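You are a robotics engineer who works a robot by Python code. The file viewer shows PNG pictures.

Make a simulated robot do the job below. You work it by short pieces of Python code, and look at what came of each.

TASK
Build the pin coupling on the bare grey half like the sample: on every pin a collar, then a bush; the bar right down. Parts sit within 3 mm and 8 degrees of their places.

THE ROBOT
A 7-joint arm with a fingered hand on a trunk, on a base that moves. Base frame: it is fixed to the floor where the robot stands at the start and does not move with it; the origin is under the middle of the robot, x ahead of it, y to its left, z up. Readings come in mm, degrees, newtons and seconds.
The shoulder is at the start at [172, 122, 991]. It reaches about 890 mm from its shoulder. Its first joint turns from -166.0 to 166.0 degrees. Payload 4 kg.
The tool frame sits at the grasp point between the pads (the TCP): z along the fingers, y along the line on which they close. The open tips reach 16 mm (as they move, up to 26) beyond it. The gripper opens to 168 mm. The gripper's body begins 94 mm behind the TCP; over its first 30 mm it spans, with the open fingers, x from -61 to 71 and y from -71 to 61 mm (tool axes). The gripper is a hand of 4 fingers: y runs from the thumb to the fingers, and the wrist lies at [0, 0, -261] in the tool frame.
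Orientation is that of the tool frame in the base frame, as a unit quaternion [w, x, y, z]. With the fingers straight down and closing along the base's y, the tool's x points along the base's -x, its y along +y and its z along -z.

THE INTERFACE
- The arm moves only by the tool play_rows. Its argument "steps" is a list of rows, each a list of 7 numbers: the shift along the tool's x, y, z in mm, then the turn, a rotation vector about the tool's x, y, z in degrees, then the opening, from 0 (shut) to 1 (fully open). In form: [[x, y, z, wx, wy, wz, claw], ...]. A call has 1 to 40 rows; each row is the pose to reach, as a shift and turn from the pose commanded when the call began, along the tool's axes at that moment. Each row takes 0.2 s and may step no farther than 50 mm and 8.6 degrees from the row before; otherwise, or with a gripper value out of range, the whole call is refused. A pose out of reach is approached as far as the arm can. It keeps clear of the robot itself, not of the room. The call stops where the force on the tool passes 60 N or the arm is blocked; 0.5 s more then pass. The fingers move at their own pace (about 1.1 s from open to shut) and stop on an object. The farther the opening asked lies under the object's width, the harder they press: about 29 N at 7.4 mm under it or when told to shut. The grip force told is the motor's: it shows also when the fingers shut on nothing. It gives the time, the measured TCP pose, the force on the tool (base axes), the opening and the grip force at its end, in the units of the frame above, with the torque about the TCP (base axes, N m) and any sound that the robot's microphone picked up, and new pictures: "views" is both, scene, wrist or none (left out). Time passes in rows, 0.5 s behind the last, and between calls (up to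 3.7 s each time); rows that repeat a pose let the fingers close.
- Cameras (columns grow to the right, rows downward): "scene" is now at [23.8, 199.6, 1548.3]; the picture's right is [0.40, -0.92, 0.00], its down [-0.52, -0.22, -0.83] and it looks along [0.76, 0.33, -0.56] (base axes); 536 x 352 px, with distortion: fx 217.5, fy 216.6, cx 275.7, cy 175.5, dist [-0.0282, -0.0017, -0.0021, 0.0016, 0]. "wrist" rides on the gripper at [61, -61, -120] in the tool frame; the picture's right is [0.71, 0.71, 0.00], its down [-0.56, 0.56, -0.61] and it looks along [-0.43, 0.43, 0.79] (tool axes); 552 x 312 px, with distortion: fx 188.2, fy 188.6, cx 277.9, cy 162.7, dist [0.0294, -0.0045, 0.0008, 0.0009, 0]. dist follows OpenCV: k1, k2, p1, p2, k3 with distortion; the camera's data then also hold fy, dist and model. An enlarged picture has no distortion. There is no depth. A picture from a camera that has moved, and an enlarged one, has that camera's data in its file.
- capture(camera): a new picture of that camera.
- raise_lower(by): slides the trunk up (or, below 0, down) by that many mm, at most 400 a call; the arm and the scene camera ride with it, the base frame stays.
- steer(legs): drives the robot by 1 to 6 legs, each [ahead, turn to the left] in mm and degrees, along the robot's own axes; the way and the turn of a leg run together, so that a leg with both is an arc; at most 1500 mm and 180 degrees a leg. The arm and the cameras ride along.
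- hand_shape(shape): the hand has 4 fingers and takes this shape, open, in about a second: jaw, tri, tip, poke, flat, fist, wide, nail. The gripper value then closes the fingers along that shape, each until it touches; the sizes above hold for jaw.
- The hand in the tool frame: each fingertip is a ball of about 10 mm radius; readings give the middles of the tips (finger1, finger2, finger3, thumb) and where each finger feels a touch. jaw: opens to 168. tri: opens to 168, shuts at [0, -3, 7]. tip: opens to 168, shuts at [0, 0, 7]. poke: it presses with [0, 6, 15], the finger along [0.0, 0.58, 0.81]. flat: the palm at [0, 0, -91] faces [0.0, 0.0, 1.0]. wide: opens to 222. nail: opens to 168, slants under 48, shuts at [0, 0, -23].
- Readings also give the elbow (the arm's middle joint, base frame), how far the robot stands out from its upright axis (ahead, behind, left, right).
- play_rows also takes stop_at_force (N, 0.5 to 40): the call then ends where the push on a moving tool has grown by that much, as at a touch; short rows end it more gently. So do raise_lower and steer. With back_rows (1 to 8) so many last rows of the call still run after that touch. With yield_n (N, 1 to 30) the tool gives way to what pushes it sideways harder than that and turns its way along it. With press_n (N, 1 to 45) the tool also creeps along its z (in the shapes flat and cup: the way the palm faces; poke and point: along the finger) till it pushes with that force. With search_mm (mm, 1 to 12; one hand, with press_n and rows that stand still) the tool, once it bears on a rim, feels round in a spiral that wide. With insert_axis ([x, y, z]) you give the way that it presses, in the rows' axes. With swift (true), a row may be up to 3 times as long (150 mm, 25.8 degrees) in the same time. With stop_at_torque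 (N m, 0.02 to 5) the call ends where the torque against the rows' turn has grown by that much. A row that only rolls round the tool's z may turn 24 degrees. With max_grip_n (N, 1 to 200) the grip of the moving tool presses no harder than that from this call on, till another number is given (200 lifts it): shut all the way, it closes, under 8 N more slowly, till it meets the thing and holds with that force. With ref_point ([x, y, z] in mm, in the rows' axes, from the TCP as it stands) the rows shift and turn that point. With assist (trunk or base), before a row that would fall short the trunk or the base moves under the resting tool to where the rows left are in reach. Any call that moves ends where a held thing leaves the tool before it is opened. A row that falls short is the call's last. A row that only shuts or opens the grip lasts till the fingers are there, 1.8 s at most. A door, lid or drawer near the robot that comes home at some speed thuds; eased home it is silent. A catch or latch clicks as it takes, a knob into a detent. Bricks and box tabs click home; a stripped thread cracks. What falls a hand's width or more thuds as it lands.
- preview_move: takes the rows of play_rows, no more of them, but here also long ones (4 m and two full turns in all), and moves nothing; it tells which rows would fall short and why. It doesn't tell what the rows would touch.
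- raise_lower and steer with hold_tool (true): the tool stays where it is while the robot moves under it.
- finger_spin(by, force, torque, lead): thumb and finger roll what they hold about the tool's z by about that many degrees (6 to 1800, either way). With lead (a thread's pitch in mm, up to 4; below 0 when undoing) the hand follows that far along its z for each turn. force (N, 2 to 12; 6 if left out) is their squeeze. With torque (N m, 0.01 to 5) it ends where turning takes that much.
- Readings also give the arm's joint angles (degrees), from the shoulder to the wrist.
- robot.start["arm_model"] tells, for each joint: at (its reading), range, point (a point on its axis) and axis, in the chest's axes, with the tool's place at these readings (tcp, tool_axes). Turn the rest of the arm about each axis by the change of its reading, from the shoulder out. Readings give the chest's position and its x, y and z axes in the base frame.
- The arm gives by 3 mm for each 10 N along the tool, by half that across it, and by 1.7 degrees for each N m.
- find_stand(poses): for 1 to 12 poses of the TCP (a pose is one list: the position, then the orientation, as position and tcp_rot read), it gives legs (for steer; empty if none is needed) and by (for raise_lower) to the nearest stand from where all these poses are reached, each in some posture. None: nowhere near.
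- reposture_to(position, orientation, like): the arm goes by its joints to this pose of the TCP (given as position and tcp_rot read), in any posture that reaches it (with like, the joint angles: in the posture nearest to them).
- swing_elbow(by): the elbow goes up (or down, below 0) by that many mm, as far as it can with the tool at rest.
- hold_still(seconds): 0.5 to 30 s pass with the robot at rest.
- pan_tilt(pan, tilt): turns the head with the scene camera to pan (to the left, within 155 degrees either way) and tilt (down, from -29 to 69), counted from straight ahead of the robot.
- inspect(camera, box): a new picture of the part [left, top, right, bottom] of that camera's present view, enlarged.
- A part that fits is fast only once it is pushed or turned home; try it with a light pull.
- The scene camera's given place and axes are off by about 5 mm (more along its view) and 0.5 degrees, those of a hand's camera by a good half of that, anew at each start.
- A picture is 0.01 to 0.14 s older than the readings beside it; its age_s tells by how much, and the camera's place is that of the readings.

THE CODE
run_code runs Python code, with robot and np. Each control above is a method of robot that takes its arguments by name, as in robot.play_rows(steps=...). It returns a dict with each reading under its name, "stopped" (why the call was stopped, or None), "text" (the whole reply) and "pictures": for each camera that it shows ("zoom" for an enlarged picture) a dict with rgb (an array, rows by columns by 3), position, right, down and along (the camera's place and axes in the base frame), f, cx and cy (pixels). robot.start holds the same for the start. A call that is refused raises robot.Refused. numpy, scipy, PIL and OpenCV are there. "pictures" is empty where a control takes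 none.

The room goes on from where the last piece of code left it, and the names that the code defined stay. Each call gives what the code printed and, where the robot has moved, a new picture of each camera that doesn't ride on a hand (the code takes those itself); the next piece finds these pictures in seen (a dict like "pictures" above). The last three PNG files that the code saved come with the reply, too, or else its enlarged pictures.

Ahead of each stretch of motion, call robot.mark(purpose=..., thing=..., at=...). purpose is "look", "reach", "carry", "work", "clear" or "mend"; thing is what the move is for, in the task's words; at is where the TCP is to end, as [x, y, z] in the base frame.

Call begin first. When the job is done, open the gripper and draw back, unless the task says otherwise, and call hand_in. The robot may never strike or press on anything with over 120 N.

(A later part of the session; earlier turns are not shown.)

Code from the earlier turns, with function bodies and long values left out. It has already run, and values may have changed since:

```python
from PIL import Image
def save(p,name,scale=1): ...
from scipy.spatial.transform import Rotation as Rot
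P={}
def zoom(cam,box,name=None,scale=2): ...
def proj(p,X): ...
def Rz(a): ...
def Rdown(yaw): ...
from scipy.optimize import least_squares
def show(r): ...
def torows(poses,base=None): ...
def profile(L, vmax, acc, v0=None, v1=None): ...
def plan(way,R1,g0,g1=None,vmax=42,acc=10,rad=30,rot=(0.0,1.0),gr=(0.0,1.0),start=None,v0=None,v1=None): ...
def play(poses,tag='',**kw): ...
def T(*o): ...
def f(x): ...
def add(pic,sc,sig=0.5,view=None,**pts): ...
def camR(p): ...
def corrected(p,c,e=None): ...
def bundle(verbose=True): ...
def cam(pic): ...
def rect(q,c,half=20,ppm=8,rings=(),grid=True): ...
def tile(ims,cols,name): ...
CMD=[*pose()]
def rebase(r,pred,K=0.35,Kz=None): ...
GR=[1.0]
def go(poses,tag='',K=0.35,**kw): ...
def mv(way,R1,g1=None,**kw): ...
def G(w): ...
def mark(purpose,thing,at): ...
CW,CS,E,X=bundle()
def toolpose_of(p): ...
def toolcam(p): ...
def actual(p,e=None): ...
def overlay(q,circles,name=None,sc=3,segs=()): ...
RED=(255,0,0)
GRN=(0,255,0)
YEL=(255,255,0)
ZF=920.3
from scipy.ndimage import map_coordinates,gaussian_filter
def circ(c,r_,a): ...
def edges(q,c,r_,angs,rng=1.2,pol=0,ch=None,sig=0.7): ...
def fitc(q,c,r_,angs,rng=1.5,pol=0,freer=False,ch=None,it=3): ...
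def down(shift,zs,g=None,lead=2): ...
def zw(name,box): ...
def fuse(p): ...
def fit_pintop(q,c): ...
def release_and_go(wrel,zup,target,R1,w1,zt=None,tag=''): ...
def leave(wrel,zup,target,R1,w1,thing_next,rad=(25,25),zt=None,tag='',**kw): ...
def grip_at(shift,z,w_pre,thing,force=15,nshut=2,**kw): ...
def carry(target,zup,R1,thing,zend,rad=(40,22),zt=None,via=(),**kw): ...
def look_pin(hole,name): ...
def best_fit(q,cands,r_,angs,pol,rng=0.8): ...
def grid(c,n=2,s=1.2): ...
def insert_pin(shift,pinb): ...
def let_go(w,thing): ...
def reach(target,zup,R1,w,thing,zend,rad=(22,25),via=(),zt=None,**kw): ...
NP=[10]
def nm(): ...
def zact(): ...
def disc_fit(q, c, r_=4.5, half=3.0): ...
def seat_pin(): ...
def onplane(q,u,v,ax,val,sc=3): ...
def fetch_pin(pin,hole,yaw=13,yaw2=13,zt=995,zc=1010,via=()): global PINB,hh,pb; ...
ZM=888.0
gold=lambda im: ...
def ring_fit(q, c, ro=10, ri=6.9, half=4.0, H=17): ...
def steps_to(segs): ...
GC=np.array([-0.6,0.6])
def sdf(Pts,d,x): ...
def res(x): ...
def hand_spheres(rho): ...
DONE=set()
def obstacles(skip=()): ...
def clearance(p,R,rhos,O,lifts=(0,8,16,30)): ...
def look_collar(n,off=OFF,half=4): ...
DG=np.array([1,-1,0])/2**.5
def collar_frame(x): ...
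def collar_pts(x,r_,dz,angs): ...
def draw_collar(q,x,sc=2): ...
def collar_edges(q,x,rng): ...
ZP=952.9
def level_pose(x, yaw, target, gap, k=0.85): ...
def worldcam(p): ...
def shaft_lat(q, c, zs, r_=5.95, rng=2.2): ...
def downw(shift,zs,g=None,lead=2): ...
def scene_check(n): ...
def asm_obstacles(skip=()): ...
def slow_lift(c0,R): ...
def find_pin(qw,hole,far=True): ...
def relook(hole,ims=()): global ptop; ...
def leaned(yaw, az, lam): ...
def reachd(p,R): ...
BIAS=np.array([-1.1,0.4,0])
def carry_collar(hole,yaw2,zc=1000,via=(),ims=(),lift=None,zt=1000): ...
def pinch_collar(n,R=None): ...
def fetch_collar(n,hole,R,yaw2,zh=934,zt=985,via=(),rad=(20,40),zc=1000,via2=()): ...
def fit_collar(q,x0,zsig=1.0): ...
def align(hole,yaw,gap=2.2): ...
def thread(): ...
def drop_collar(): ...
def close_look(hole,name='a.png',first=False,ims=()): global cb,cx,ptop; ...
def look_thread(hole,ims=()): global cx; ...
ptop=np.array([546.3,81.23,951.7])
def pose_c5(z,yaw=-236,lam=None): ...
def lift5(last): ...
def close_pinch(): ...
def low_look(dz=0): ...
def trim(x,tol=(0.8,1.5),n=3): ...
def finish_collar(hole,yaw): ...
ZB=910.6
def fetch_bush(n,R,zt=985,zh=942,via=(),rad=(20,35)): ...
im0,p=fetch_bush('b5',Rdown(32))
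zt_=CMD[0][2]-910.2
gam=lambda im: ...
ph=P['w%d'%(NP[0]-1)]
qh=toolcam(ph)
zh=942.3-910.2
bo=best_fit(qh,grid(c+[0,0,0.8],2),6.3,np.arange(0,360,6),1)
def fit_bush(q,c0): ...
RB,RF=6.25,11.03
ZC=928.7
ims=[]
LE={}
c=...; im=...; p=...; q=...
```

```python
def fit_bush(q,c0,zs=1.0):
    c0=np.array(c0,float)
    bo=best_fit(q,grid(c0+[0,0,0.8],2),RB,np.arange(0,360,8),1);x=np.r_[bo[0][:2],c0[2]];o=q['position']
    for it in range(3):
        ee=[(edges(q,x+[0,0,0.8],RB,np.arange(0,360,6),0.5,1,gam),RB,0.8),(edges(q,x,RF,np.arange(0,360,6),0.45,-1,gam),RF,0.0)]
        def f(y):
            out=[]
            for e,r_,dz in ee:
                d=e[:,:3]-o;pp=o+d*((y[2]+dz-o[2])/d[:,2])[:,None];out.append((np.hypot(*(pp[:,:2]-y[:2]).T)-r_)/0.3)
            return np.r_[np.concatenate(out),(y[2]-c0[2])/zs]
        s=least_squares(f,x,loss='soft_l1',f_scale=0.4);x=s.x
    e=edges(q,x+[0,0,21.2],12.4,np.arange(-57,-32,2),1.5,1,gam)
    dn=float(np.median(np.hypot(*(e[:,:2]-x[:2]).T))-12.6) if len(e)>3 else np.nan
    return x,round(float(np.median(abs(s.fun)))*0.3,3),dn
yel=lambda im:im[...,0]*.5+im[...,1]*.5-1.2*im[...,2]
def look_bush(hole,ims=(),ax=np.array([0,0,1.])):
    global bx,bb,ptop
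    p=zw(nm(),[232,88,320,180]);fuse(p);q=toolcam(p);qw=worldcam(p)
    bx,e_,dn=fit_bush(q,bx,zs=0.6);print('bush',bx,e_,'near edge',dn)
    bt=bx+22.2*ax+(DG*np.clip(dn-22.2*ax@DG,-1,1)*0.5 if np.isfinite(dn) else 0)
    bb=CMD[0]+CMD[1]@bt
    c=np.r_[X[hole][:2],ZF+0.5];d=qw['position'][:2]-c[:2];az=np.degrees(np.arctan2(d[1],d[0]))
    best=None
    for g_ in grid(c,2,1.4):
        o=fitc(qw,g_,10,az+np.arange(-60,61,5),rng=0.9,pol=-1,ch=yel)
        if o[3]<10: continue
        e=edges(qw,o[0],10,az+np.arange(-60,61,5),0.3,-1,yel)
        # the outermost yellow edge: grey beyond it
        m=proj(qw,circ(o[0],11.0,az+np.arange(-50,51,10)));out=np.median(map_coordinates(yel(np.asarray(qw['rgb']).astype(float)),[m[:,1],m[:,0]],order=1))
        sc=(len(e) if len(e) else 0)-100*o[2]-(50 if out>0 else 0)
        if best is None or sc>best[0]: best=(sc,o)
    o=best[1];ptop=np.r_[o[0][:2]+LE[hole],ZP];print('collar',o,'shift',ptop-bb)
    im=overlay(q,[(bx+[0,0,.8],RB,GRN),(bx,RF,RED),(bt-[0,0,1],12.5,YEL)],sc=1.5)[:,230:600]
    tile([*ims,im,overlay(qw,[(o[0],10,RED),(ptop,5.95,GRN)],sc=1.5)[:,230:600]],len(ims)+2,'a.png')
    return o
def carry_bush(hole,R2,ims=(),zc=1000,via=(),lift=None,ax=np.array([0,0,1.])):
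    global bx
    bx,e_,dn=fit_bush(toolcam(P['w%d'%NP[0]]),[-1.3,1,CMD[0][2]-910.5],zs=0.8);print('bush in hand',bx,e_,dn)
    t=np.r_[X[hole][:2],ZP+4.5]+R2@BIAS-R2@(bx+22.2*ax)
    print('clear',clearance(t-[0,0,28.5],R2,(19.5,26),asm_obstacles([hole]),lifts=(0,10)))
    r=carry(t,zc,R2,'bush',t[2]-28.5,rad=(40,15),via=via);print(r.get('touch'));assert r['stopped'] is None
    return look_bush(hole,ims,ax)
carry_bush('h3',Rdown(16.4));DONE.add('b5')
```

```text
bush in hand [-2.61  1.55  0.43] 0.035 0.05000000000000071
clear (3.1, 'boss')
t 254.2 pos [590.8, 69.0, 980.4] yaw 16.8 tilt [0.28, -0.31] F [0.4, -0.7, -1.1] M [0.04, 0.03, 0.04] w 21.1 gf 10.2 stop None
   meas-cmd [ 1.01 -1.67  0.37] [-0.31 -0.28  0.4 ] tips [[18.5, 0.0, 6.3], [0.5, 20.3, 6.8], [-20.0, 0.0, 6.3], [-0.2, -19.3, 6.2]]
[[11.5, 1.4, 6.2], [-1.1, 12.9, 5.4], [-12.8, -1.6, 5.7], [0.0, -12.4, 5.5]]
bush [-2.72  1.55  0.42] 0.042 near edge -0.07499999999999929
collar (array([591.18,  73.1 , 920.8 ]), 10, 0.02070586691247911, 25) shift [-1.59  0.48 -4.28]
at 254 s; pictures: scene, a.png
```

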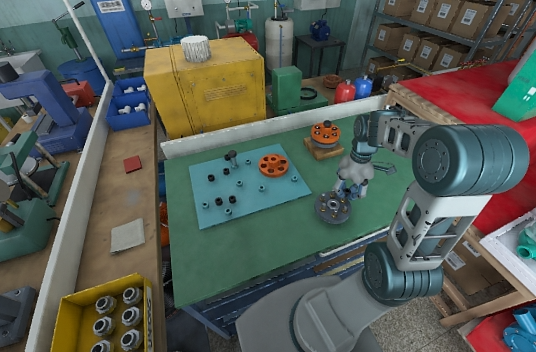

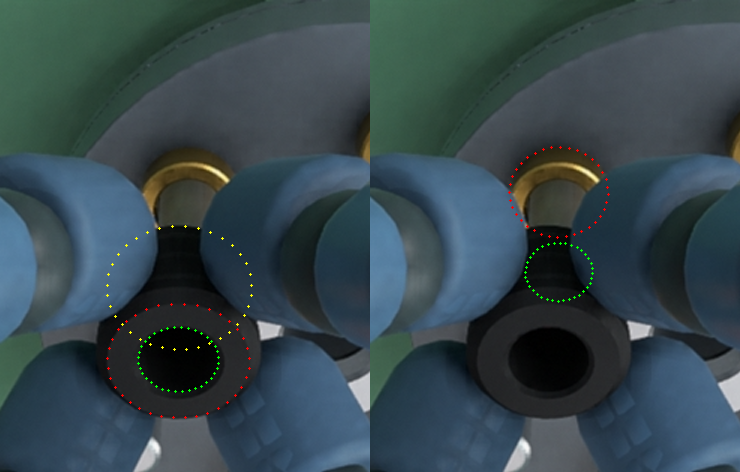

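```python
def seat_bush(hole):
    for i in range(2):
        sh=(ptop-bb)[:2];gap=bb[2]-ZP
        if np.linalg.norm(sh)<1.8: break
        mark('carry','bush',CMD[0]-[0,0,gap+24.2])
        go(downw(0.85*sh,[max(0,gap-2.5)*.5,max(0,gap-2.5)],lead=1),'align');look_bush(hole,ax=BAX[0])
    sh=(ptop-bb)[:2];gap=bb[2]-ZP;tot=gap+24.2;z0=CMD[0][2];mark('carry','bush',CMD[0]-[0,0,tot])
    r=go(downw(0.9*sh,[0.4]+[0.4+z for z in steps_to([(gap+3,1.8),(tot-3,4.2),(tot+3.5,1.5)])],lead=1),'seat bush',stop_at_force=4.5);print(r.get('touch'))
    z1=zact();left=tot-(z0-z1);print('left to go',left)
    return left
def drop_bush(hole):
    let_go(35,'bush');DONE.add('B'+hole)
    p=zw(nm(),[215,95,337,200]);fuse(p);qw=worldcam(p)
    Image.fromarray(overlay(qw,[(np.r_[ptop[:2],950.9],11,RED)],sc=1.2)[:,130:530]).save('c.png')
BAX=[np.array([0,0,1.])]
left=seat_bush('h3')
if left<2.5: drop_bush('h3')
```

```text
t 257.7 pos [589.2, 70.0, 949.9] yaw 16.8 tilt [0.28, -0.31] F [-0.1, 1.3, 3.3] M [0.06, 0.03, -0.03] w 21.2 gf 10.1 stop None
   meas-cmd [ 0.47 -0.27  2.48] [-0.14 -0.18  0.18] tips [[18.5, 0.0, 6.3], [-0.2, 18.4, 6.3], [-20.0, 0.0, 6.3], [-0.2, -19.3, 6.2]]
[[12.2, 1.0, 6.5], [-1.1, 13.2, 5.9], [-13.5, -1.4, 6.3], [0.3, -12.4, 5.7]]
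left to go -2.090983877303234
t 259.1 pos [589.1, 69.8, 949.7] yaw 16.8 tilt [0.28, -0.31] F [-0.3, -0.3, 0.1] M [-0.01, 0.0, -0.02] w 36.1 gf 0.0 stop None
   meas-cmd [ 0.13 -0.31  0.47] [-0.08 -0.11  0.12] tips [[27.4, 0.3, 7.2], [0.0, 26.7, 7.6], [-27.1, 0.6, 6.0], [0.6, -27.3, 5.2]]
at 259 s; pictures: scene, c.png
```

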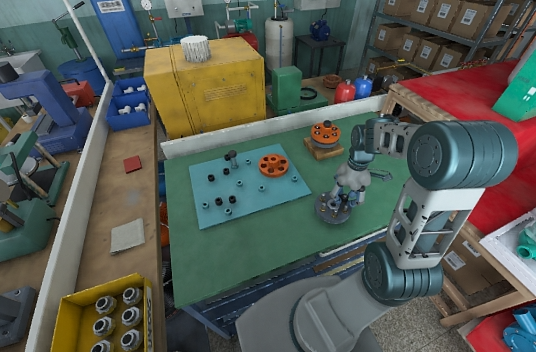

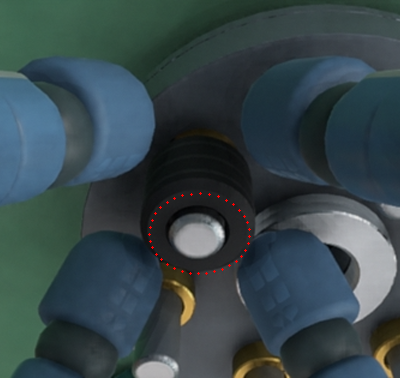

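```python
def fetch_bush(n,R,zt=985,zh=942,via=(),rad=(18,35),zup=998):
    assert scene_check(n)
    t=np.r_[X[n][:2],0]+R@BIAS;t[2]=zh
    r=reach(t,zup,R,38,'bush',ZB,zt=zt,rad=rad,via=via)
    return grip_bush(n,R)
def grip_bush(n,R):
    p=zw(nm(),[230,105,322,175]);fuse(p);qw=worldcam(p)
    d=qw['position'][:2]-X[n][:2];az=np.degrees(np.arctan2(d[1],d[0]))
    bo=best_fit(qw,grid(X[n]-[0,0,0.8],2),RB,np.arange(0,360,8),1,rng=0.9)
    a=fitc(qw,bo[0],12.35,az+180+np.arange(-60,61,4),rng=0.9,pol=1)
    print('bore',bo,'outline',a,bo[0]-X[n])
    im0=overlay(qw,[(bo[0],RB,GRN),(a[0],12.35,RED)],sc=1.5)[0:450,230:600];Image.fromarray(im0).save('a.png')
    assert bo[2]<0.1 and np.linalg.norm((bo[0]-X[n])[:2])<4 and np.linalg.norm((bo[0]-a[0])[:2])<1.3
    t=bo[0]-R@np.r_[-1.0,0.9,0];t[2]=ZB;sh=t[:2]-CMD[0][:2];t[:2]=CMD[0][:2]+0.85*sh;print('shift',sh)
    mark('reach','bush',t)
    ps=mv([np.r_[t[:2],t[2]+0.6*(CMD[0][2]-t[2])],t],R,G(35),vmax=11,acc=5,rad=6,v1=3)
    r=go(ps+[(t,R,0.0)]*3,'grip bush',max_grip_n=10);print(r.get('touch'))
    p=zw(nm(),[230,108,322,180]);fuse(p)
    tc=r.get('touch');assert tc and tc[1] and tc[3]
    return im0,p
def do_bush(n,yaw,hole,yaw2,via2=(),zc=1000,**kw):
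    im0,p=fetch_bush(n,Rdown(yaw),**kw)
    o=carry_bush(hole,Rdown(yaw2),[im0],zc=zc,via=via2);DONE.add(n)
    assert o[2]<0.08 and np.linalg.norm((ptop-bb)[:2])<5
    left=seat_bush(hole)
    assert left<2.0,'not down'
    drop_bush(hole)
do_bush('b4',-50,'h4',-43.6)
```

```text
scene b4 30.013946044810243
t 262.7 pos [679.0, 474.7, 940.1] yaw -50.3 tilt [-0.04, -0.36] F [-0.2, 0.7, 0.4] M [0.0, 0.0, -0.03] w 37.4 gf 0.0 stop None
   meas-cmd [ 3.2   0.54 -1.9 ] [-0.36  0.04 -0.31] tips [[27.8, 0.4, 6.8], [-0.8, 27.7, 7.0], [-28.1, 0.0, 6.6], [-0.1, -28.2, 6.3]]
bore (array([675.94, 473.66, 909.34]), 6.25, 0.047014087389564724, 42) outline (array([675.87, 473.68, 909.34]), 12.35, 0.030410076585349444, 31) [ 1.16 -1.09 -0.8 ]
shift [-2.67 -0.78]
t 265.3 pos [674.8, 474.5, 911.1] yaw -50.2 tilt [0.1, 0.21] F [0.3, -0.7, 0.5] M [0.0, -0.01, -0.01] w 24.1 gf 9.9 stop None
   meas-cmd [-0.21  0.54  0.5 ] [ 0.21 -0.1  -0.16] tips [[20.6, -1.1, 6.1], [0.1, 18.7, 5.3], [-18.9, 0.2, 6.6], [0.7, -20.3, 5.3]]
[[13.8, -0.1, 6.2], [-0.6, 12.5, 5.9], [-12.2, -0.6, 6.1], [1.8, -13.6, 6.1]]
bush in hand [-0.61  0.57 -0.42] 0.042 -0.13750000000000107
clear (-0.6, 'h3')
t 269.0 pos [547.7, 80.9, 980.9] yaw -43.4 tilt [-0.02, 0.26] F [0.4, 0.1, -0.6] M [0.0, -0.03, 0.0] w 24.1 gf 10.4 stop None
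   meas-cmd [-0.43 -1.19  1.72] [0.26 0.02 0.17] tips [[20.5, 0.6, 6.4], [0.1, 18.7, 5.3], [-18.1, 0.5, 5.3], [0.7, -20.3, 5.3]]
[[13.3, 0.2, 5.2], [-0.5, 12.3, 6.0], [-11.4, -1.4, 7.2], [2.2, -13.8, 5.6]]
bush [-0.77  0.62 -0.51] 0.043 near edge -0.1999999999999993
collar (array([548.49,  82.08, 920.8 ]), 10, 0.02915338969434167, 25) shift [-0.57  0.57 -6.09]
t 272.7 pos [548.9, 81.7, 949.6] yaw -43.5 tilt [-0.06, 0.15] F [0.0, 0.2, -0.4] M [-0.02, 0.04, 0.02] w 24.2 gf 9.8 stop stopped in row 16: the force on the tool changed by as much as was asked; the commanded pose now lies on the row's line, as far along as the tool got
   meas-cmd [1.81 0.14 3.11] [0.03 0.07 0.01] tips [[20.5, 0.6, 6.4], [0.1, 18.7, 5.3], [-19.5, 0.1, 5.9], [-0.2, -19.9, 5.8]]
[[13.9, -0.7, 6.1], [0.4, 11.6, 5.8], [-12.0, -1.8, 6.5], [1.4, -12.6, 6.5]]
left to go -0.3963331618867194
t 274.4 pos [549.5, 83.3, 950.4] yaw -43.5 tilt [-0.02, 0.26] F [-0.9, -0.4, -0.2] M [-0.03, 0.01, -0.01] w 34.5 gf 0.1 stop None
   meas-cmd [1.06 1.3  0.41] [0.11 0.04 0.01] tips [[26.0, 0.1, 6.6], [-0.3, 24.4, 5.7], [-26.0, -0.5, 5.5], [0.2, -24.1, 5.3]]
at 274 s; pictures: scene, a.png, c.png
```

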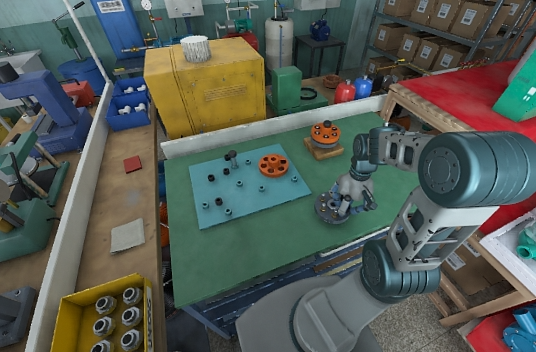

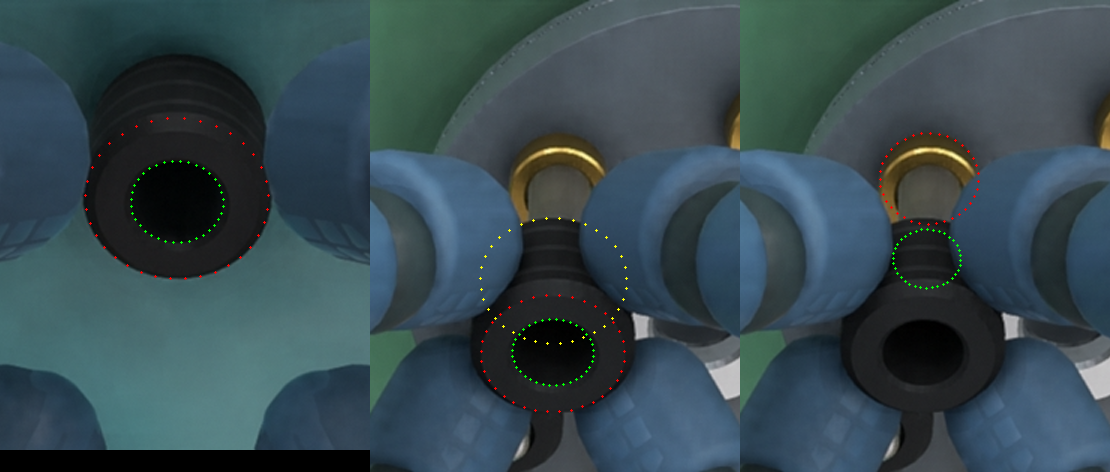

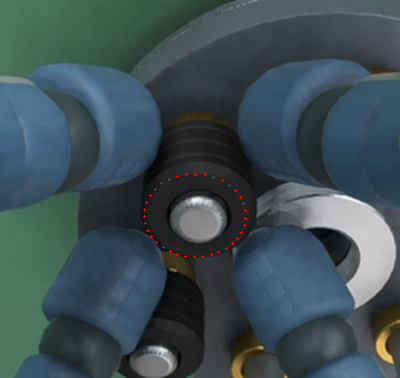

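```python
def drop_bush(hole):
    let_go(33,'bush');DONE.add('B'+hole)
    p=zw(nm(),[215,95,337,200]);fuse(p);qw=worldcam(p)
    Image.fromarray(overlay(qw,[(np.r_[ptop[:2],950.9],11,RED)],sc=1.2)[:,130:530]).save('c.png')
do_bush('b3',-33,'h5',-13.6)
```

```text
scene b3 29.570644718792867
t 278.4 pos [671.4, 525.5, 939.6] yaw -33.0 tilt [-0.25, -0.04] F [-0.1, -0.6, -0.5] M [0.02, 0.01, -0.05] w 37.6 gf 0.0 stop None
   meas-cmd [-1.76 -0.19 -2.4 ] [-0.04  0.25  0.01] tips [[28.8, 0.4, 7.1], [-0.4, 29.2, 8.0], [-29.1, -0.6, 6.0], [0.6, -29.5, 6.5]]
bore (array([674.1 , 526.28, 909.43]), 6.25, 0.030948675251171662, 44) outline (array([673.98, 526.25, 909.43]), 12.35, 0.029472914591389454, 31) [ 2.08  0.32 -0.8 ]
shift [0.99 0.85]
t 281.0 pos [672.4, 526.9, 911.3] yaw -32.9 tilt [-0.36, -0.01] F [0.7, 0.8, 0.1] M [0.0, -0.01, 0.01] w 21.7 gf 10.4 stop None
   meas-cmd [-0.22  0.96  0.7 ] [-0.01  0.36  0.12] tips [[20.2, 0.3, 5.6], [0.2, 19.6, 6.0], [-18.9, 0.0, 5.7], [0.2, -19.6, 5.6]]
[[12.6, 0.8, 5.6], [-0.8, 12.7, 5.8], [-11.8, 0.1, 5.8], [0.8, -12.3, 5.4]]
bush in hand [-1.58  1.77  0.09] 0.041 -0.012500000000001066
clear (-0.7, 'h4')
t 284.9 pos [534.1, 123.7, 980.8] yaw -13.7 tilt [0.23, -0.03] F [0.7, 0.2, -0.2] M [0.03, 0.0, 0.01] w 21.7 gf 9.4 stop None
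   meas-cmd [-0.73  0.16  1.11] [-0.03 -0.23 -0.07] tips [[18.7, -1.0, 6.2], [0.2, 19.6, 6.0], [-18.9, 0.0, 5.7], [0.2, -19.6, 5.6]]
[[12.1, 0.2, 6.0], [-0.7, 13.3, 6.7], [-12.1, -0.4, 6.1], [0.6, -12.4, 5.5]]
bush [-1.89  1.82  0.15] 0.044 near edge -0.07499999999999929
collar (array([535.46, 123.9 , 920.8 ]), 10, 0.029592786556635886, 25) shift [-0.49 -0.74 -5.59]
t 286.8 pos [535.5, 120.8, 973.6] yaw -13.7 tilt [0.23, -0.03] F [0.2, -0.9, 0.5] M [-0.01, 0.0, -0.02] w 21.7 gf 9.4 stop stopped in row 7: the force on the tool changed by as much as was asked; the commanded pose now lies on the row's line, as far along as the tool got
   meas-cmd [ 1.72 -1.8  26.46] [-0.01 -0.06 -0.04] tips [[18.7, -1.0, 6.2], [0.2, 19.6, 6.0], [-18.9, 0.0, 5.7], [0.2, -19.6, 5.6]]
[[13.1, -0.4, 6.1], [-0.2, 13.1, 5.6], [-12.1, 0.2, 6.5], [0.0, -12.2, 6.3]]
left to go 22.71871546561381
Traceback (most recent call last):
  File "code113", line 6, in <module>
    do_bush('b3',-33,'h5',-13.6)
    ~~~~~~~^^^^^^^^^^^^^^^^^^^^^
  File "code112", line 27, in do_bush
    assert left<2.0,'not down'
           ^^^^^^^^
AssertionError: not down
at 287 s; pictures: scene, a.png
```

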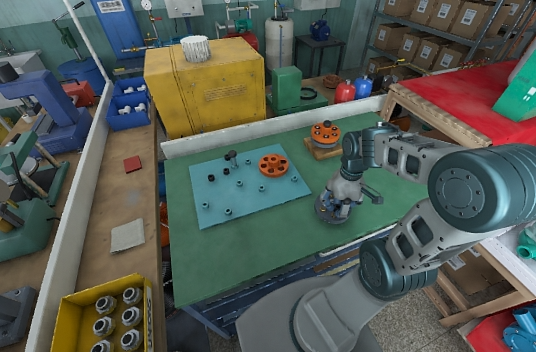

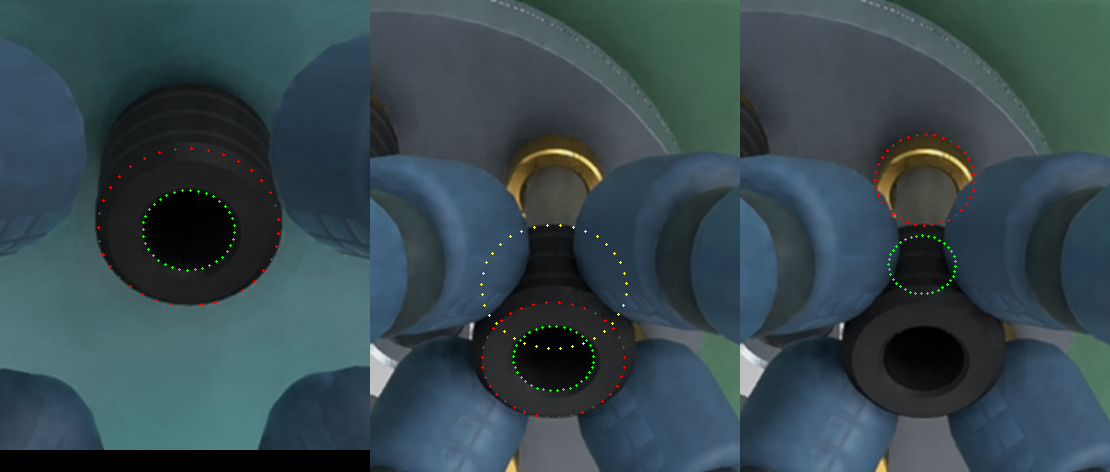

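```python
o=look_bush('h5')
```

```text
bush [-1.8   1.65 -0.07] 0.042 near edge -0.1999999999999993
collar (array([536.17, 124.05, 920.8 ]), 10, 0.02374669861233989, 24) shift [-0.41  1.28  1.21]
at 287 s; pictures: a.png
```

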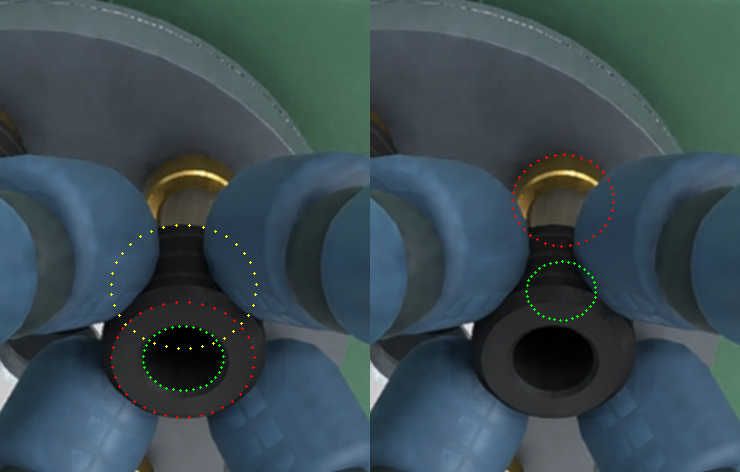

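```python
tot=bb[2]-ZC;z0=CMD[0][2];mark('carry','bush',CMD[0]-[0,0,tot])
r=go(downw([-0.6,1.4],[-0.3,0]+steps_to([(4,1.4),(tot-3,4.2),(tot+3.5,1.5)]),lead=1),'seat bush',stop_at_force=5)
left=tot-(z0-zact());print('left',left)
if left<2: drop_bush('h5')
```

```text
t 290.4 pos [534.0, 125.5, 951.4] yaw -13.7 tilt [0.21, -0.14] F [-0.2, 0.1, 0.6] M [-0.02, 0.0, 0.0] w 20.9 gf 10.0 stop stopped in row 14: the force on the tool changed by as much as was asked; the commanded pose now lies on the row's line, as far along as the tool got
   meas-cmd [-0.32  2.61  4.08] [-0.18 -0.03 -0.01] tips [[18.7, -1.0, 6.2], [0.2, 19.6, 6.0], [-18.9, 0.0, 5.7], [-0.3, -18.5, 7.5]]
left 0.13038447956989785
t 291.4 pos [534.0, 125.5, 951.5] yaw -13.7 tilt [0.21, -0.14] F [0.0, 0.1, -0.3] M [0.02, 0.01, 0.0] w 34.2 gf 0.0 stop None
   meas-cmd [-0.22  1.49  0.55] [-0.14 -0.   -0.01] tips [[26.2, -0.1, 6.0], [0.8, 26.1, 6.2], [-26.0, 0.6, 7.1], [0.4, -25.9, 5.5]]
at 291 s; pictures: scene, c.png
```

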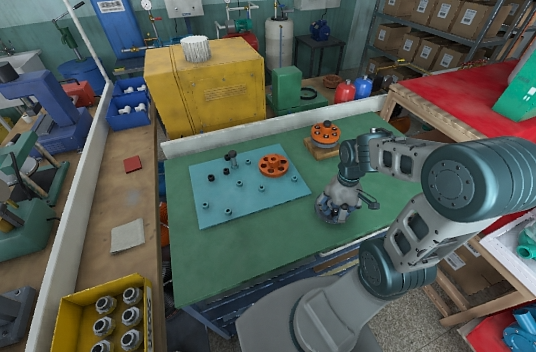

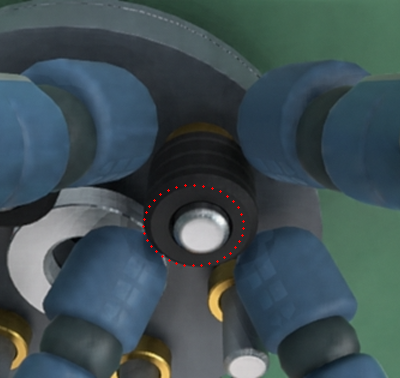

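```python
def put_bush(hole):
    left=seat_bush(hole)
    if left>2:
        o=look_bush(hole,ax=BAX[0]);sh=(ptop-bb)[:2];assert o[2]<0.08 and np.linalg.norm(sh)<3 and left>15
        tot=bb[2]-ZC;z0=CMD[0][2]
        r=go(downw(sh,[-0.3,0]+steps_to([(4,1.4),(tot-3,4.2),(tot+3.5,1.5)]),lead=1),'seat bush',stop_at_force=5)
        left=tot-(z0-zact());print('left',left)
    assert left<2.0,'not down'
    drop_bush(hole)
def do_bush(n,yaw,hole,yaw2,via2=(),zc=1000,**kw):
    im0,p=fetch_bush(n,Rdown(yaw),**kw)
    o=carry_bush(hole,Rdown(yaw2),[im0],zc=zc,via=via2);DONE.add(n)
    assert o[2]<0.08 and np.linalg.norm((ptop-bb)[:2])<5
    put_bush(hole)
do_bush('b1',-20,'h2',-13.6,zt=995,zc=1002)
```

```text
scene b1 29.712505715592137
t 295.4 pos [801.4, 557.6, 941.6] yaw -19.9 tilt [-0.04, -0.23] F [0.3, 0.0, -0.4] M [0.0, 0.03, 0.02] w 38.1 gf 0.0 stop None
   meas-cmd [ 0.15 -2.79 -0.4 ] [-0.23  0.04  0.08] tips [[28.0, 0.4, 6.0], [0.0, 29.1, 6.2], [-28.5, -0.5, 7.1], [-0.2, -28.6, 6.2]]
bore (array([801.77, 561.16, 909.38]), 6.25, 0.07744737551516066, 45) outline (array([801.68, 561.11, 909.38]), 12.35, 0.05744292837484673, 31) [ 1.69  0.77 -0.8 ]
shift [-0.66  2.07]
t 298.2 pos [801.0, 561.1, 912.3] yaw -19.9 tilt [-0.04, -0.23] F [-0.2, 0.0, -0.6] M [0.01, -0.04, -0.02] w 21.1 gf 10.0 stop None
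   meas-cmd [0.38 0.75 1.7 ] [-0.23  0.04  0.08] tips [[19.1, 0.4, 6.1], [-0.4, 18.4, 7.0], [-18.1, -0.7, 7.6], [0.0, -20.1, 5.8]]
[[13.6, -1.5, 6.0], [1.1, 11.8, 6.4], [-12.3, 1.3, 6.8], [-1.0, -12.6, 6.6]]
bush in hand [-1.02  0.82  0.61] 0.042 0.1750000000000007
clear (-0.7, 'h3')
t 302.3 pos [616.4, 103.2, 978.6] yaw -13.8 tilt [-0.11, 0.01] F [-1.1, -0.2, 0.4] M [0.02, 0.02, -0.03] w 21.2 gf 9.4 stop None
   meas-cmd [-4.83 -0.44 -1.61] [ 0.01  0.11 -0.18] tips [[19.1, 0.4, 6.1], [-0.4, 18.4, 7.0], [-18.1, -0.7, 7.6], [0.0, -20.1, 5.8]]
[[13.0, -0.8, 5.5], [0.6, 12.0, 5.8], [-11.2, 1.4, 6.5], [-0.8, -13.5, 5.7]]
bush [-1.33  0.93  0.6 ] 0.057 near edge -0.01249999999999929
collar (array([621.74, 102.89, 920.8 ]), 10, 0.03186640203257476, 25) shift [ 3.7  -1.37 -3.62]
t 303.2 pos [622.3, 103.7, 978.2] yaw -13.8 tilt [-0.11, 0.01] F [0.2, -0.9, 0.5] M [-0.02, -0.05, 0.01] w 21.1 gf 10.2 stop None
   meas-cmd [2.74 1.32 0.  ] [ 0.01  0.06 -0.14] tips [[19.1, 0.4, 6.1], [-0.4, 18.4, 7.0], [-18.1, -0.7, 7.6], [0.0, -20.1, 5.8]]
bush [-1.42  1.    0.75] 0.043 near edge -0.01249999999999929
collar (array([621.26, 103.42, 920.8 ]), 10, 0.022696944445243616, 25) shift [-2.11 -0.64 -2.73]
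t 303.8 pos [621.1, 102.0, 978.4] yaw -13.8 tilt [-0.11, 0.01] F [-0.1, 0.5, 0.2] M [0.02, 0.0, -0.01] w 19.6 gf 9.5 stop None
   meas-cmd [ 1.26 -0.75  0.05] [-0.03  0.05 -0.12] tips [[19.1, 0.4, 6.1], [-0.4, 18.4, 7.0], [-18.1, -0.7, 7.6], [0.0, -19.4, 7.1]]
bush [-0.98  0.32  0.19] 0.042 near edge -0.3874999999999975
collar (array([621.77, 103.8 , 920.8 ]), 10, 0.030991557703153635, 25) shift [-0.18  1.2  -2.94]
t 307.3 pos [621.3, 103.7, 950.5] yaw -13.8 tilt [-0.11, 0.01] F [-0.8, 0.1, -0.1] M [-0.03, 0.02, 0.02] w 20.3 gf 9.9 stop stopped in row 15: the force on the tool changed by as much as was asked; the commanded pose now lies on the row's line, as far along as the tool got
   meas-cmd [0.8  0.34 3.31] [-0.06  0.   -0.13] tips [[19.1, 0.4, 6.1], [-0.4, 18.4, 7.0], [-18.1, -0.7, 7.6], [0.0, -19.4, 7.1]]
[[13.1, -0.6, 5.6], [1.2, 11.1, 6.9], [-12.0, 0.8, 7.4], [-0.5, -13.6, 6.8]]
left to go -0.07713262452243796
t 308.2 pos [619.9, 104.8, 951.3] yaw -13.8 tilt [-0.11, 0.01] F [0.3, 0.4, -0.1] M [0.0, -0.01, -0.02] w 32.2 gf 0.0 stop None
   meas-cmd [-0.89  1.26  0.28] [-0.03  0.04 -0.12] tips [[25.7, -0.1, 6.8], [0.4, 26.3, 6.9], [-25.3, 0.6, 6.8], [0.1, -25.8, 6.6]]
at 308 s; pictures: scene, a.png, c.png
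```

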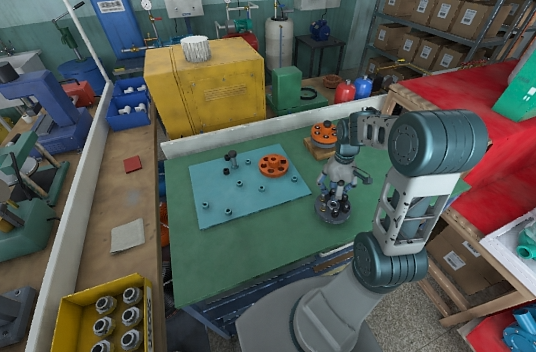

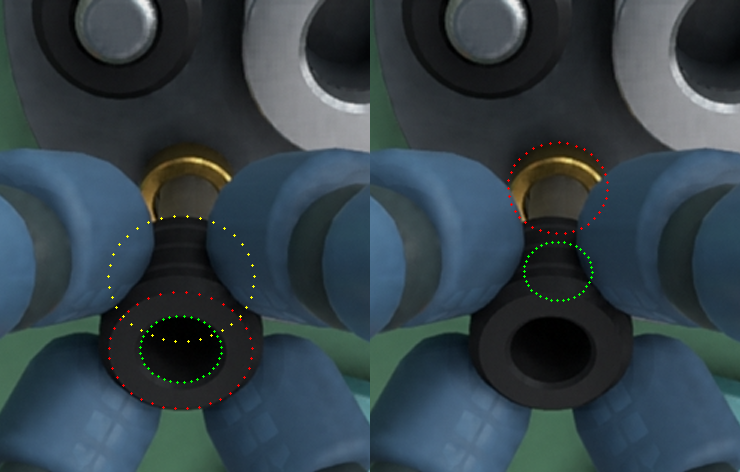

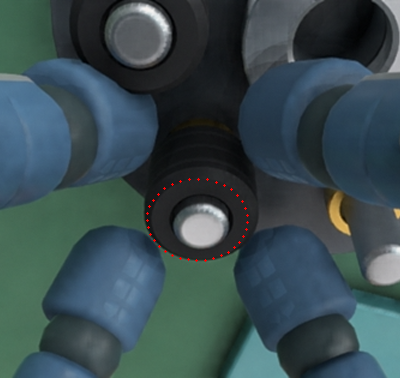

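```python
n='b2';R=Rdown(0)
print(clearance(np.r_[X[n][:2],ZB],R,(28,20),obstacles([n]),lifts=(0,10,20,30,45,60,75)))
im0,p=fetch_bush(n,R,zt=1006,zh=975,rad=(18,20),zup=1002)
o=carry_bush('h6',Rdown(16.4),[im0],zc=1030);DONE.add(n)
assert o[2]<0.08 and np.linalg.norm((ptop-bb)[:2])<6
put_bush('h6')
```

```text
(7.6, 'head')
scene b2 29.75697302240512
t 312.1 pos [830.4, 498.2, 978.3] yaw 0.0 tilt [-0.11, 0.0] F [-0.6, -0.3, -0.1] M [0.03, 0.0, 0.01] w 36.0 gf 0.0 stop None
   meas-cmd [ 0.35 -1.21  3.3 ] [-0.    0.11  0.  ] tips [[28.1, -0.5, 6.9], [-0.5, 27.9, 7.3], [-27.9, 0.5, 7.4], [-0.4, -28.6, 6.7]]
bore (array([829.96, 499.41, 909.37]), 6.25, 0.04103255381322733, 42) outline (array([829.87, 499.33, 909.37]), 12.35, 0.03091021929087295, 31) [ 1.   0.4 -0.8]
shift [-1.35  0.02]
t 315.0 pos [830.1, 500.5, 910.1] yaw 0.0 tilt [-0.11, 0.0] F [0.1, -0.9, 0.0] M [-0.01, 0.04, -0.02] w 18.4 gf 10.3 stop None
   meas-cmd [ 0.94  1.99 -0.5 ] [0.   0.11 0.  ] tips [[20.5, -0.4, 6.2], [0.4, 19.6, 6.9], [-18.3, 0.4, 7.1], [-0.1, -19.6, 6.7]]
[[13.3, 0.0, 6.6], [0.2, 13.0, 6.1], [-12.0, -0.4, 7.1], [0.0, -12.5, 6.8]]
bush in hand [-1.36  1.74 -0.51] 0.022 -0.07499999999999929
clear (-2.2, 'h5')
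t 319.1 pos [567.7, 153.6, 975.5] yaw 16.3 tilt [-0.02, 0.11] F [0.6, -1.0, 0.3] M [-0.03, -0.02, -0.01] w 18.4 gf 9.9 stop None
   meas-cmd [ 1.43 -1.7  -3.59] [ 0.11  0.02 -0.07] tips [[20.5, -0.4, 6.2], [0.4, 19.6, 6.9], [-18.3, 0.4, 7.1], [0.1, -17.5, 7.5]]
[[13.1, 0.2, 6.8], [0.7, 12.6, 7.7], [-11.6, 0.1, 6.3], [0.4, -12.6, 6.7]]
bush [-1.47  1.56 -0.78] 0.042 near edge -0.2624999999999993
collar (array([566.79, 157.84, 920.8 ]), 10, 0.027863339595530334, 25) shift [-1.04  1.15 -0.99]
t 320.9 pos [566.8, 156.6, 973.4] yaw 16.3 tilt [-0.02, 0.11] F [0.1, 0.7, -0.3] M [0.0, 0.02, 0.0] w 18.5 gf 10.0 stop stopped in row 7: the force on the tool changed by as much as was asked; the commanded pose now lies on the row's line, as far along as the tool got
   meas-cmd [ 1.1   1.34 27.18] [ 0.   -0.01 -0.06] tips [[19.0, -0.1, 6.1], [0.4, 19.6, 6.9], [-18.3, 0.4, 7.1], [0.5, -19.4, 7.1]]
[[12.6, 0.0, 5.9], [0.6, 12.8, 6.8], [-12.2, -0.4, 6.8], [0.2, -11.7, 7.3]]
left to go 22.552128215965535
bush [-1.9   1.54 -0.76] 0.061 near edge -0.07500000000000107
collar (array([566.39, 157.73, 920.8 ]), 10, 0.029109981154457287, 25) shift [-1.94 -0.41  1.88]
t 322.6 pos [565.5, 156.0, 973.2] yaw 16.3 tilt [-0.02, 0.11] F [0.2, 0.1, -0.7] M [0.0, 0.0, -0.02] w 18.5 gf 10.1 stop stopped in row 6: the force on the tool changed by as much as was asked; the commanded pose now lies on the row's line, as far along as the tool got
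   meas-cmd [ 0.7   0.77 26.57] [-0.03  0.04 -0.04] tips [[20.5, -0.6, 6.4], [0.4, 19.6, 6.9], [-18.3, 0.4, 7.1], [-0.2, -18.2, 6.3]]
left 22.959318502277824
Traceback (most recent call last):
  File "code117", line 7, in <module>
    put_bush('h6')
    ~~~~~~~~^^^^^^
  File "code116", line 9, in put_bush
    assert left<2.0,'not down'
           ^^^^^^^^
AssertionError: not down
at 323 s; pictures: scene, a.png
```

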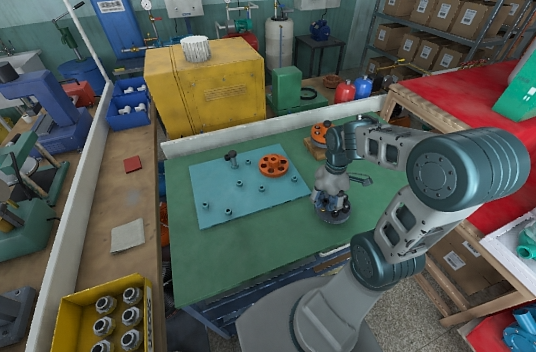

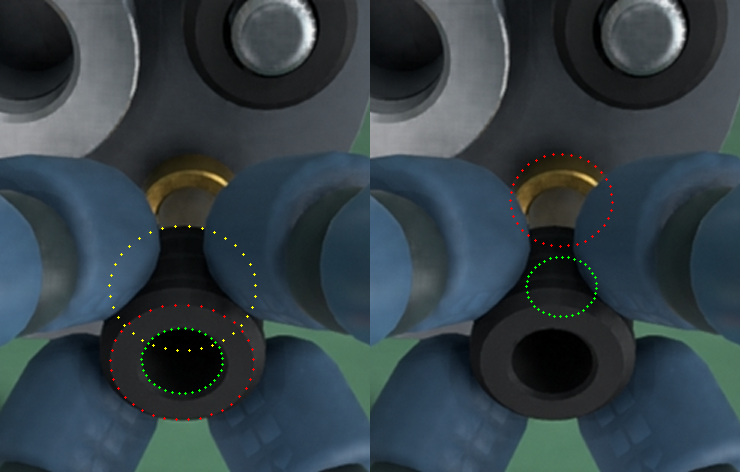

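```python
o=look_bush('h6')
s=zoom('scene',[308,185,358,218]);save(s,'b.png',1.5)
```

```text
bush [-1.91  1.76 -0.58] 0.057 near edge -0.07499999999999929
collar (array([566.77, 157.61, 920.8 ]), 10, 0.037431499935863144, 25) shift [ 0.25 -0.34  1.45]
at 323 s; pictures: a.png, b.png
```

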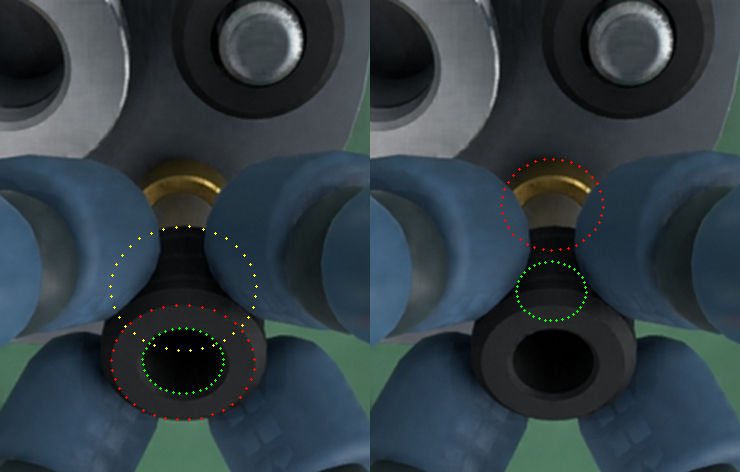

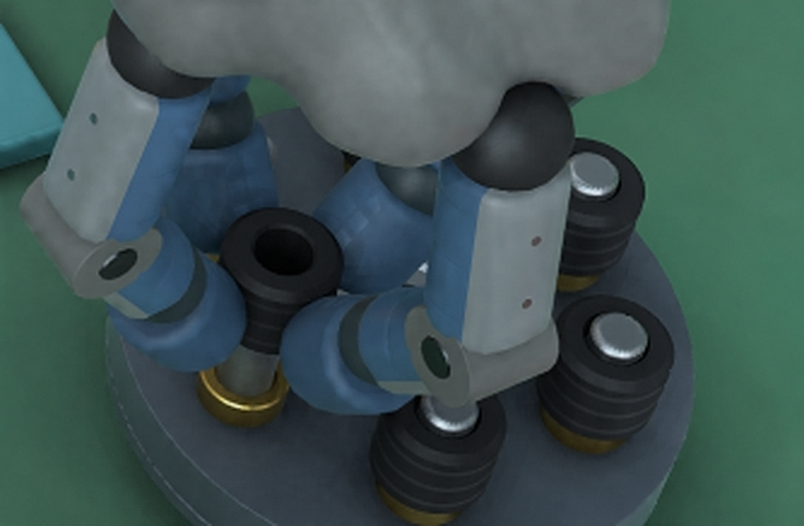

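```python
tot=bb[2]-ZC;z0=CMD[0][2];mark('work','bush',CMD[0]-[0,0,tot])
r=go([(CMD[0].copy(),CMD[1],GR[0])]*3,'search',press_n=8,search_mm=3,K=1.0);print(r['text'][-420:]);print(r.get('touch'))
left=tot-(z0-zact());print('left',left)
```

```text
t 328.0 pos [565.5, 154.3, 948.6] yaw 16.3 tilt [-0.34, 0.76] F [-0.2, -0.3, 1.9] M [-0.04, -0.03, -0.02] w 18.5 gf 9.7 stop stopped in row 3: it sank and bears again, or is held from two sides; the commanded pose is now the measured one
   meas-cmd [  0.52  -0.94 -24.46] [ 0.61  0.37 -0.02] tips [[19.7, 0.3, 5.3], [0.4, 19.6, 6.9], [-18.3, 0.4, 7.1], [-0.2, -18.2, 6.3]]
 touch: [0.5, -0.3, -22.9]
trunk travel left (down, up): [-591.0, -1.0]
robot x, y, heading: [172.6, 253.8, 13.2]
stands out: [433.0, 263.0, 267.0, 274.0]
chest position: [169.7, 249.9, 1107.0]
chest axes: [[0.9736, 0.2284, 0.0001], [-0.2284, 0.9736, 0.0], [-0.0001, 0.0, 1.0]]
head pan, tilt: [-21.9, 47.1]
stopped in row 3: it sank and bears again, or is held from two sides; the commanded pose is now the measured one
[[12.5, -0.1, 6.1], [0.3, 12.6, 7.8], [-11.8, 0.4, 6.6], [0.6, -12.2, 7.3]]
left -1.6891706075160755
at 328 s; pictures: scene
```

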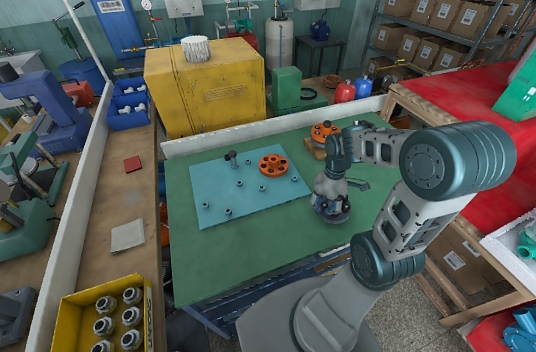

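```python
drop_bush('h6')
O=obstacles(['b6'])
def pose_b6(z,xy=None):
    R=leaned(-14,198.5,np.interp(z,[ZB,945,1003],[4.5,5.2,8.5]));xy=X['b6'][:2] if xy is None else xy
    return np.r_[xy,z],R
for z in (ZB,925,945,965,985,1003,1020):
    p_,R=pose_b6(z);print(z,clearance(p_,R,(28,20),O,lifts=(0,)),round(np.hypot(*reachd(p_,R)),1))
pt_,Rt=pose_b6(1003);c0=CMD[0].copy()
ps=mv([np.r_[c0[:2],1004],pt_-[14,13,-3],pt_],Rt,G(38),rad=[18,12],acc=9,v0=7,v1=14,rot=(.12,.85),gr=(.2,.8))
ps+=[(*pose_b6(z),G(38)) for z in (993,980,967,956,948,945)]
print(len(ps),robot.preview_move(steps=torows(ps+[(*pose_b6(ZB),G(38))],base=CMD))['text'])
print(min(clearance(p_,R,(28,),O,lifts=(0,)) for p_,R,g in ps[5:]))
```

```text
t 330.0 pos [565.1, 155.7, 951.0] yaw 16.3 tilt [-0.34, 0.76] F [-0.2, 0.5, 0.3] M [-0.01, 0.01, -0.03] w 34.8 gf 0.0 stop None
   meas-cmd [-0.45  1.29  2.37] [-0.03  0.01 -0.01] tips [[26.6, -0.2, 6.1], [0.3, 25.9, 5.9], [-26.4, -0.3, 6.0], [-0.1, -25.9, 5.6]]
910.6 (10.1, 'head') 545.8
925 (11.4, 'head') 546.4
945 (12.9, 'head') 547.8
965 (14.2, 'head') 546.7
985 (18.7, 'head') 546.3
1003 (25.2, 'head') 546.6
1020 (36.8, 'head') 551.7
23 every row is in reach
fingertips at the last pose, as now bent (base frame): [[894.0, 501.0, 903.0], [925.0, 520.0, 906.0], [944.0, 488.0, 907.0], [913.0, 470.0, 904.0]]
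(12.5, 'head')
at 330 s; pictures: scene, c.png
```

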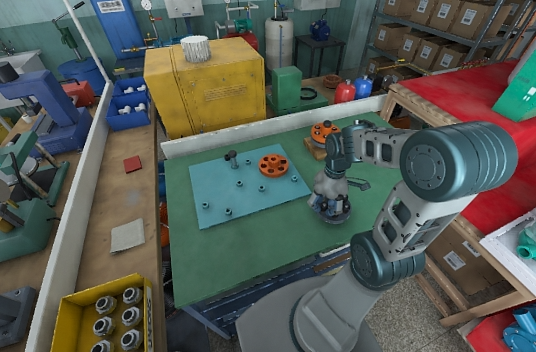

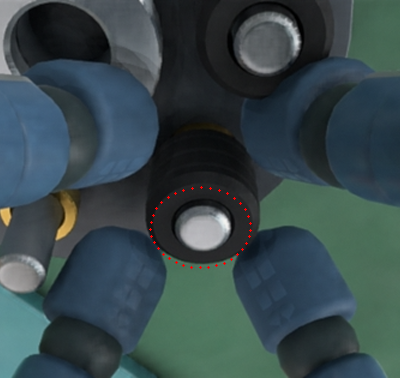

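```python
n='b6';assert scene_check(n)
mark('reach','bush',pose_b6(ZB)[0])
r=go(ps,'hover b6');print(r['joint angles'])
ZB=911.6;Rg=pose_b6(910.6)[1]
im0,p=grip_bush(n,Rg)
ax=CMD[1].T@np.array([0,0,-1.]);print(ax)
def levelcam(q,ax):
    L=Rot.align_vectors([ax],[[0,0,1.]])[0].as_matrix();o=dict(q)
    for k in('position','right','down','along'): o[k]=L.T@q[k]
    return o,L
q,L=levelcam(toolcam(p),ax);b_,e_,dn=fit_bush(q,[-1.3,1,CMD[0][2]-910.5],zs=0.8);print(b_,e_,dn)
tile([im0,overlay(q,[(b_+[0,0,.8],RB,GRN),(b_,RF,RED),(b_+[0,0,21.2],12.5,YEL)],sc=1.5)[:,230:600]],2,'a.png')
```

```text
scene b6 26.66849565614998
t 335.9 pos [919.6, 493.9, 946.1] yaw -13.8 tilt [4.95, 1.83] F [0.0, 0.0, 0.0] M [0.03, -0.01, -0.03] w 38.2 gf 0.0 stop None
   meas-cmd [ 1.36 -1.03  1.1 ] [ 0.15 -0.03  0.33] tips [[27.9, 0.1, 6.3], [0.6, 27.9, 5.4], [-28.1, -0.1, 6.1], [0.3, -27.6, 6.3]]
[3.8, -11.7, 64.5, 29.1, 0.2, 81.1, -55.2]
bore (array([921.36, 494.02, 909.4 ]), 6.25, 0.02820702804956543, 45) outline (array([921.16, 493.91, 909.4 ]), 12.35, 0.03309041721525881, 31) [ 3.12 -0.9  -0.8 ]
shift [ 1.5  -1.03]
t 338.4 pos [921.6, 494.6, 910.7] yaw -14.2 tilt [4.33, 1.42] F [0.7, -0.2, -0.6] M [-0.02, 0.01, -0.04] w 18.1 gf 9.9 stop None
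   meas-cmd [ 1.65  1.05 -0.9 ] [ 0.01 -0.06 -0.14] tips [[19.4, 0.1, 7.8], [-0.2, 18.8, 7.6], [-18.3, -0.3, 7.1], [-0.3, -19.8, 7.6]]
[[13.3, 0.0, 6.7], [0.2, 12.9, 7.7], [-10.6, 0.5, 5.9], [0.6, -12.2, 7.7]]
[ 0.07 -0.04  1.  ]
[-3.65  2.05  0.65] 0.186 -0.3874999999999993
at 338 s; pictures: scene, a.png
```

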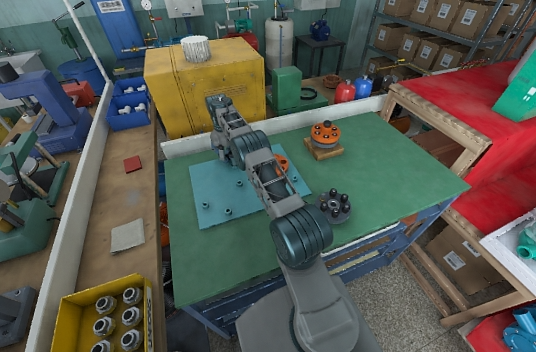

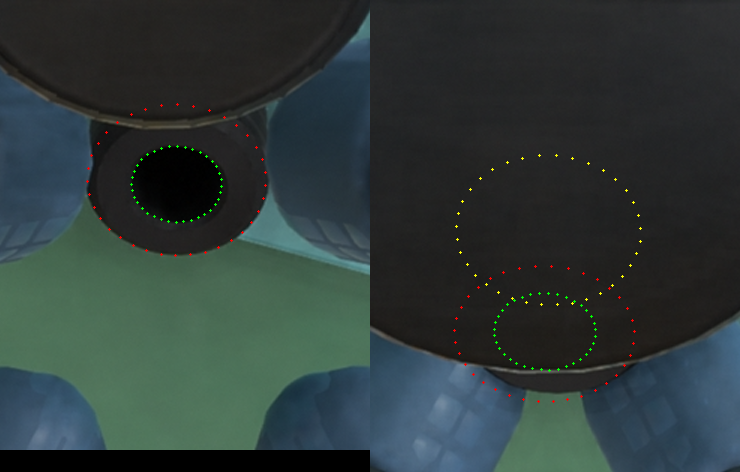

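```python
R2=Rz(-43.6+14)@Rg;ax=Rg.T@np.array([0,0,-1.]);BAX[0]=ax;bx=np.array([-1.2,1.0,0.0]);hole='h1'
t=np.r_[X[hole][:2],ZP+6]+R2@BIAS-R2@(bx+22.2*ax);c0=CMD[0].copy()
print(clearance(t-[0,0,30],R2,(19.5,25),asm_obstacles([hole]),lifts=(0,10)))
ps=[(*pose_b6(z,c0[:2]),0.0) for z in (915,923,935,950,968,986,1002)]
ps+=plan([np.r_[c0[:2]-[8,8],1014],np.r_[(c0[:2]+t[:2])/2,1014],np.r_[t[:2],1008],t],R2,0.0,start=ps[-1][:2],rad=[10,60,18],acc=8,v0=22,v1=4,rot=(.15,.85))
mark('carry','bush',t-[0,0,30])
r=go(ps,'carry bush');print(r.get('touch'));assert r['stopped'] is None;DONE.add('b6')
def look_bush(hole,ims=(),ax=np.array([0,0,1.])):
    global bx,bb,ptop
    p=zw(nm(),[232,88,320,180]);fuse(p);q,L=levelcam(toolcam(p),ax);qw=worldcam(p)
    b_,e_,dn=fit_bush(q,L.T@bx,zs=0.6);print('bush',b_,e_,'near edge',dn);bx=L@b_
    bt=b_+[0,0,22.2]+(DG*np.clip(dn,-1.8,1.8)*0.8 if np.isfinite(dn) else 0)
    bb=CMD[0]+CMD[1]@L@bt
    c=np.r_[X[hole][:2],ZF+0.5];d=qw['position'][:2]-c[:2];az=np.degrees(np.arctan2(d[1],d[0]));best=None
    for g_ in grid(c,2,1.4):
        o=fitc(qw,g_,10,az+np.arange(-60,61,5),rng=0.9,pol=-1,ch=yel)
        if o[3]<10: continue
        e=edges(qw,o[0],10,az+np.arange(-60,61,5),0.3,-1,yel)
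        m=proj(qw,circ(o[0],11.0,az+np.arange(-50,51,10)));out=np.median(map_coordinates(yel(np.asarray(qw['rgb']).astype(float)),[m[:,1],m[:,0]],order=1))
        sc=(len(e) if len(e) else 0)-100*o[2]-(50 if out>0 else 0)
        if best is None or sc>best[0]: best=(sc,o)
    o=best[1];ptop=np.r_[o[0][:2]+LE[hole],ZP];print('collar',o,'shift',ptop-bb)
    im=overlay(q,[(b_+[0,0,.8],RB,GRN),(b_,RF,RED),(bt-[0,0,1],12.5,YEL)],sc=1.5)[:,230:600]
    tile([*ims,im,overlay(qw,[(o[0],10,RED),(ptop,5.95,GRN)],sc=1.5)[:,230:600]],len(ims)+2,'a.png')
    return o
o=look_bush('h1',ax=ax)
```

```text
(-1.8, 'h6')
t 343.5 pos [607.6, 144.6, 981.4] yaw -43.4 tilt [4.3, -0.97] F [0.3, -0.7, -0.5] M [0.01, 0.0, -0.01] w 18.8 gf 9.9 stop None
   meas-cmd [-0.7  -1.23  0.33] [-0.12  0.12  0.27] tips [[19.4, 0.1, 7.8], [-0.1, 18.1, 5.5], [-18.6, -0.3, 6.5], [-0.3, -19.8, 7.6]]
[[13.3, 0.2, 6.3], [0.3, 13.9, 6.2], [-12.3, 0.3, 6.0], [-0.6, -11.8, 6.8]]
bush [-0.72  1.01 -0.94] 0.074 near edge -0.9499999999999993
collar (array([609.5 , 145.94, 920.8 ]), 10, 0.017364587581322866, 25) shift [-0.61  1.18 -7.09]
at 343 s; pictures: scene, a.png
```

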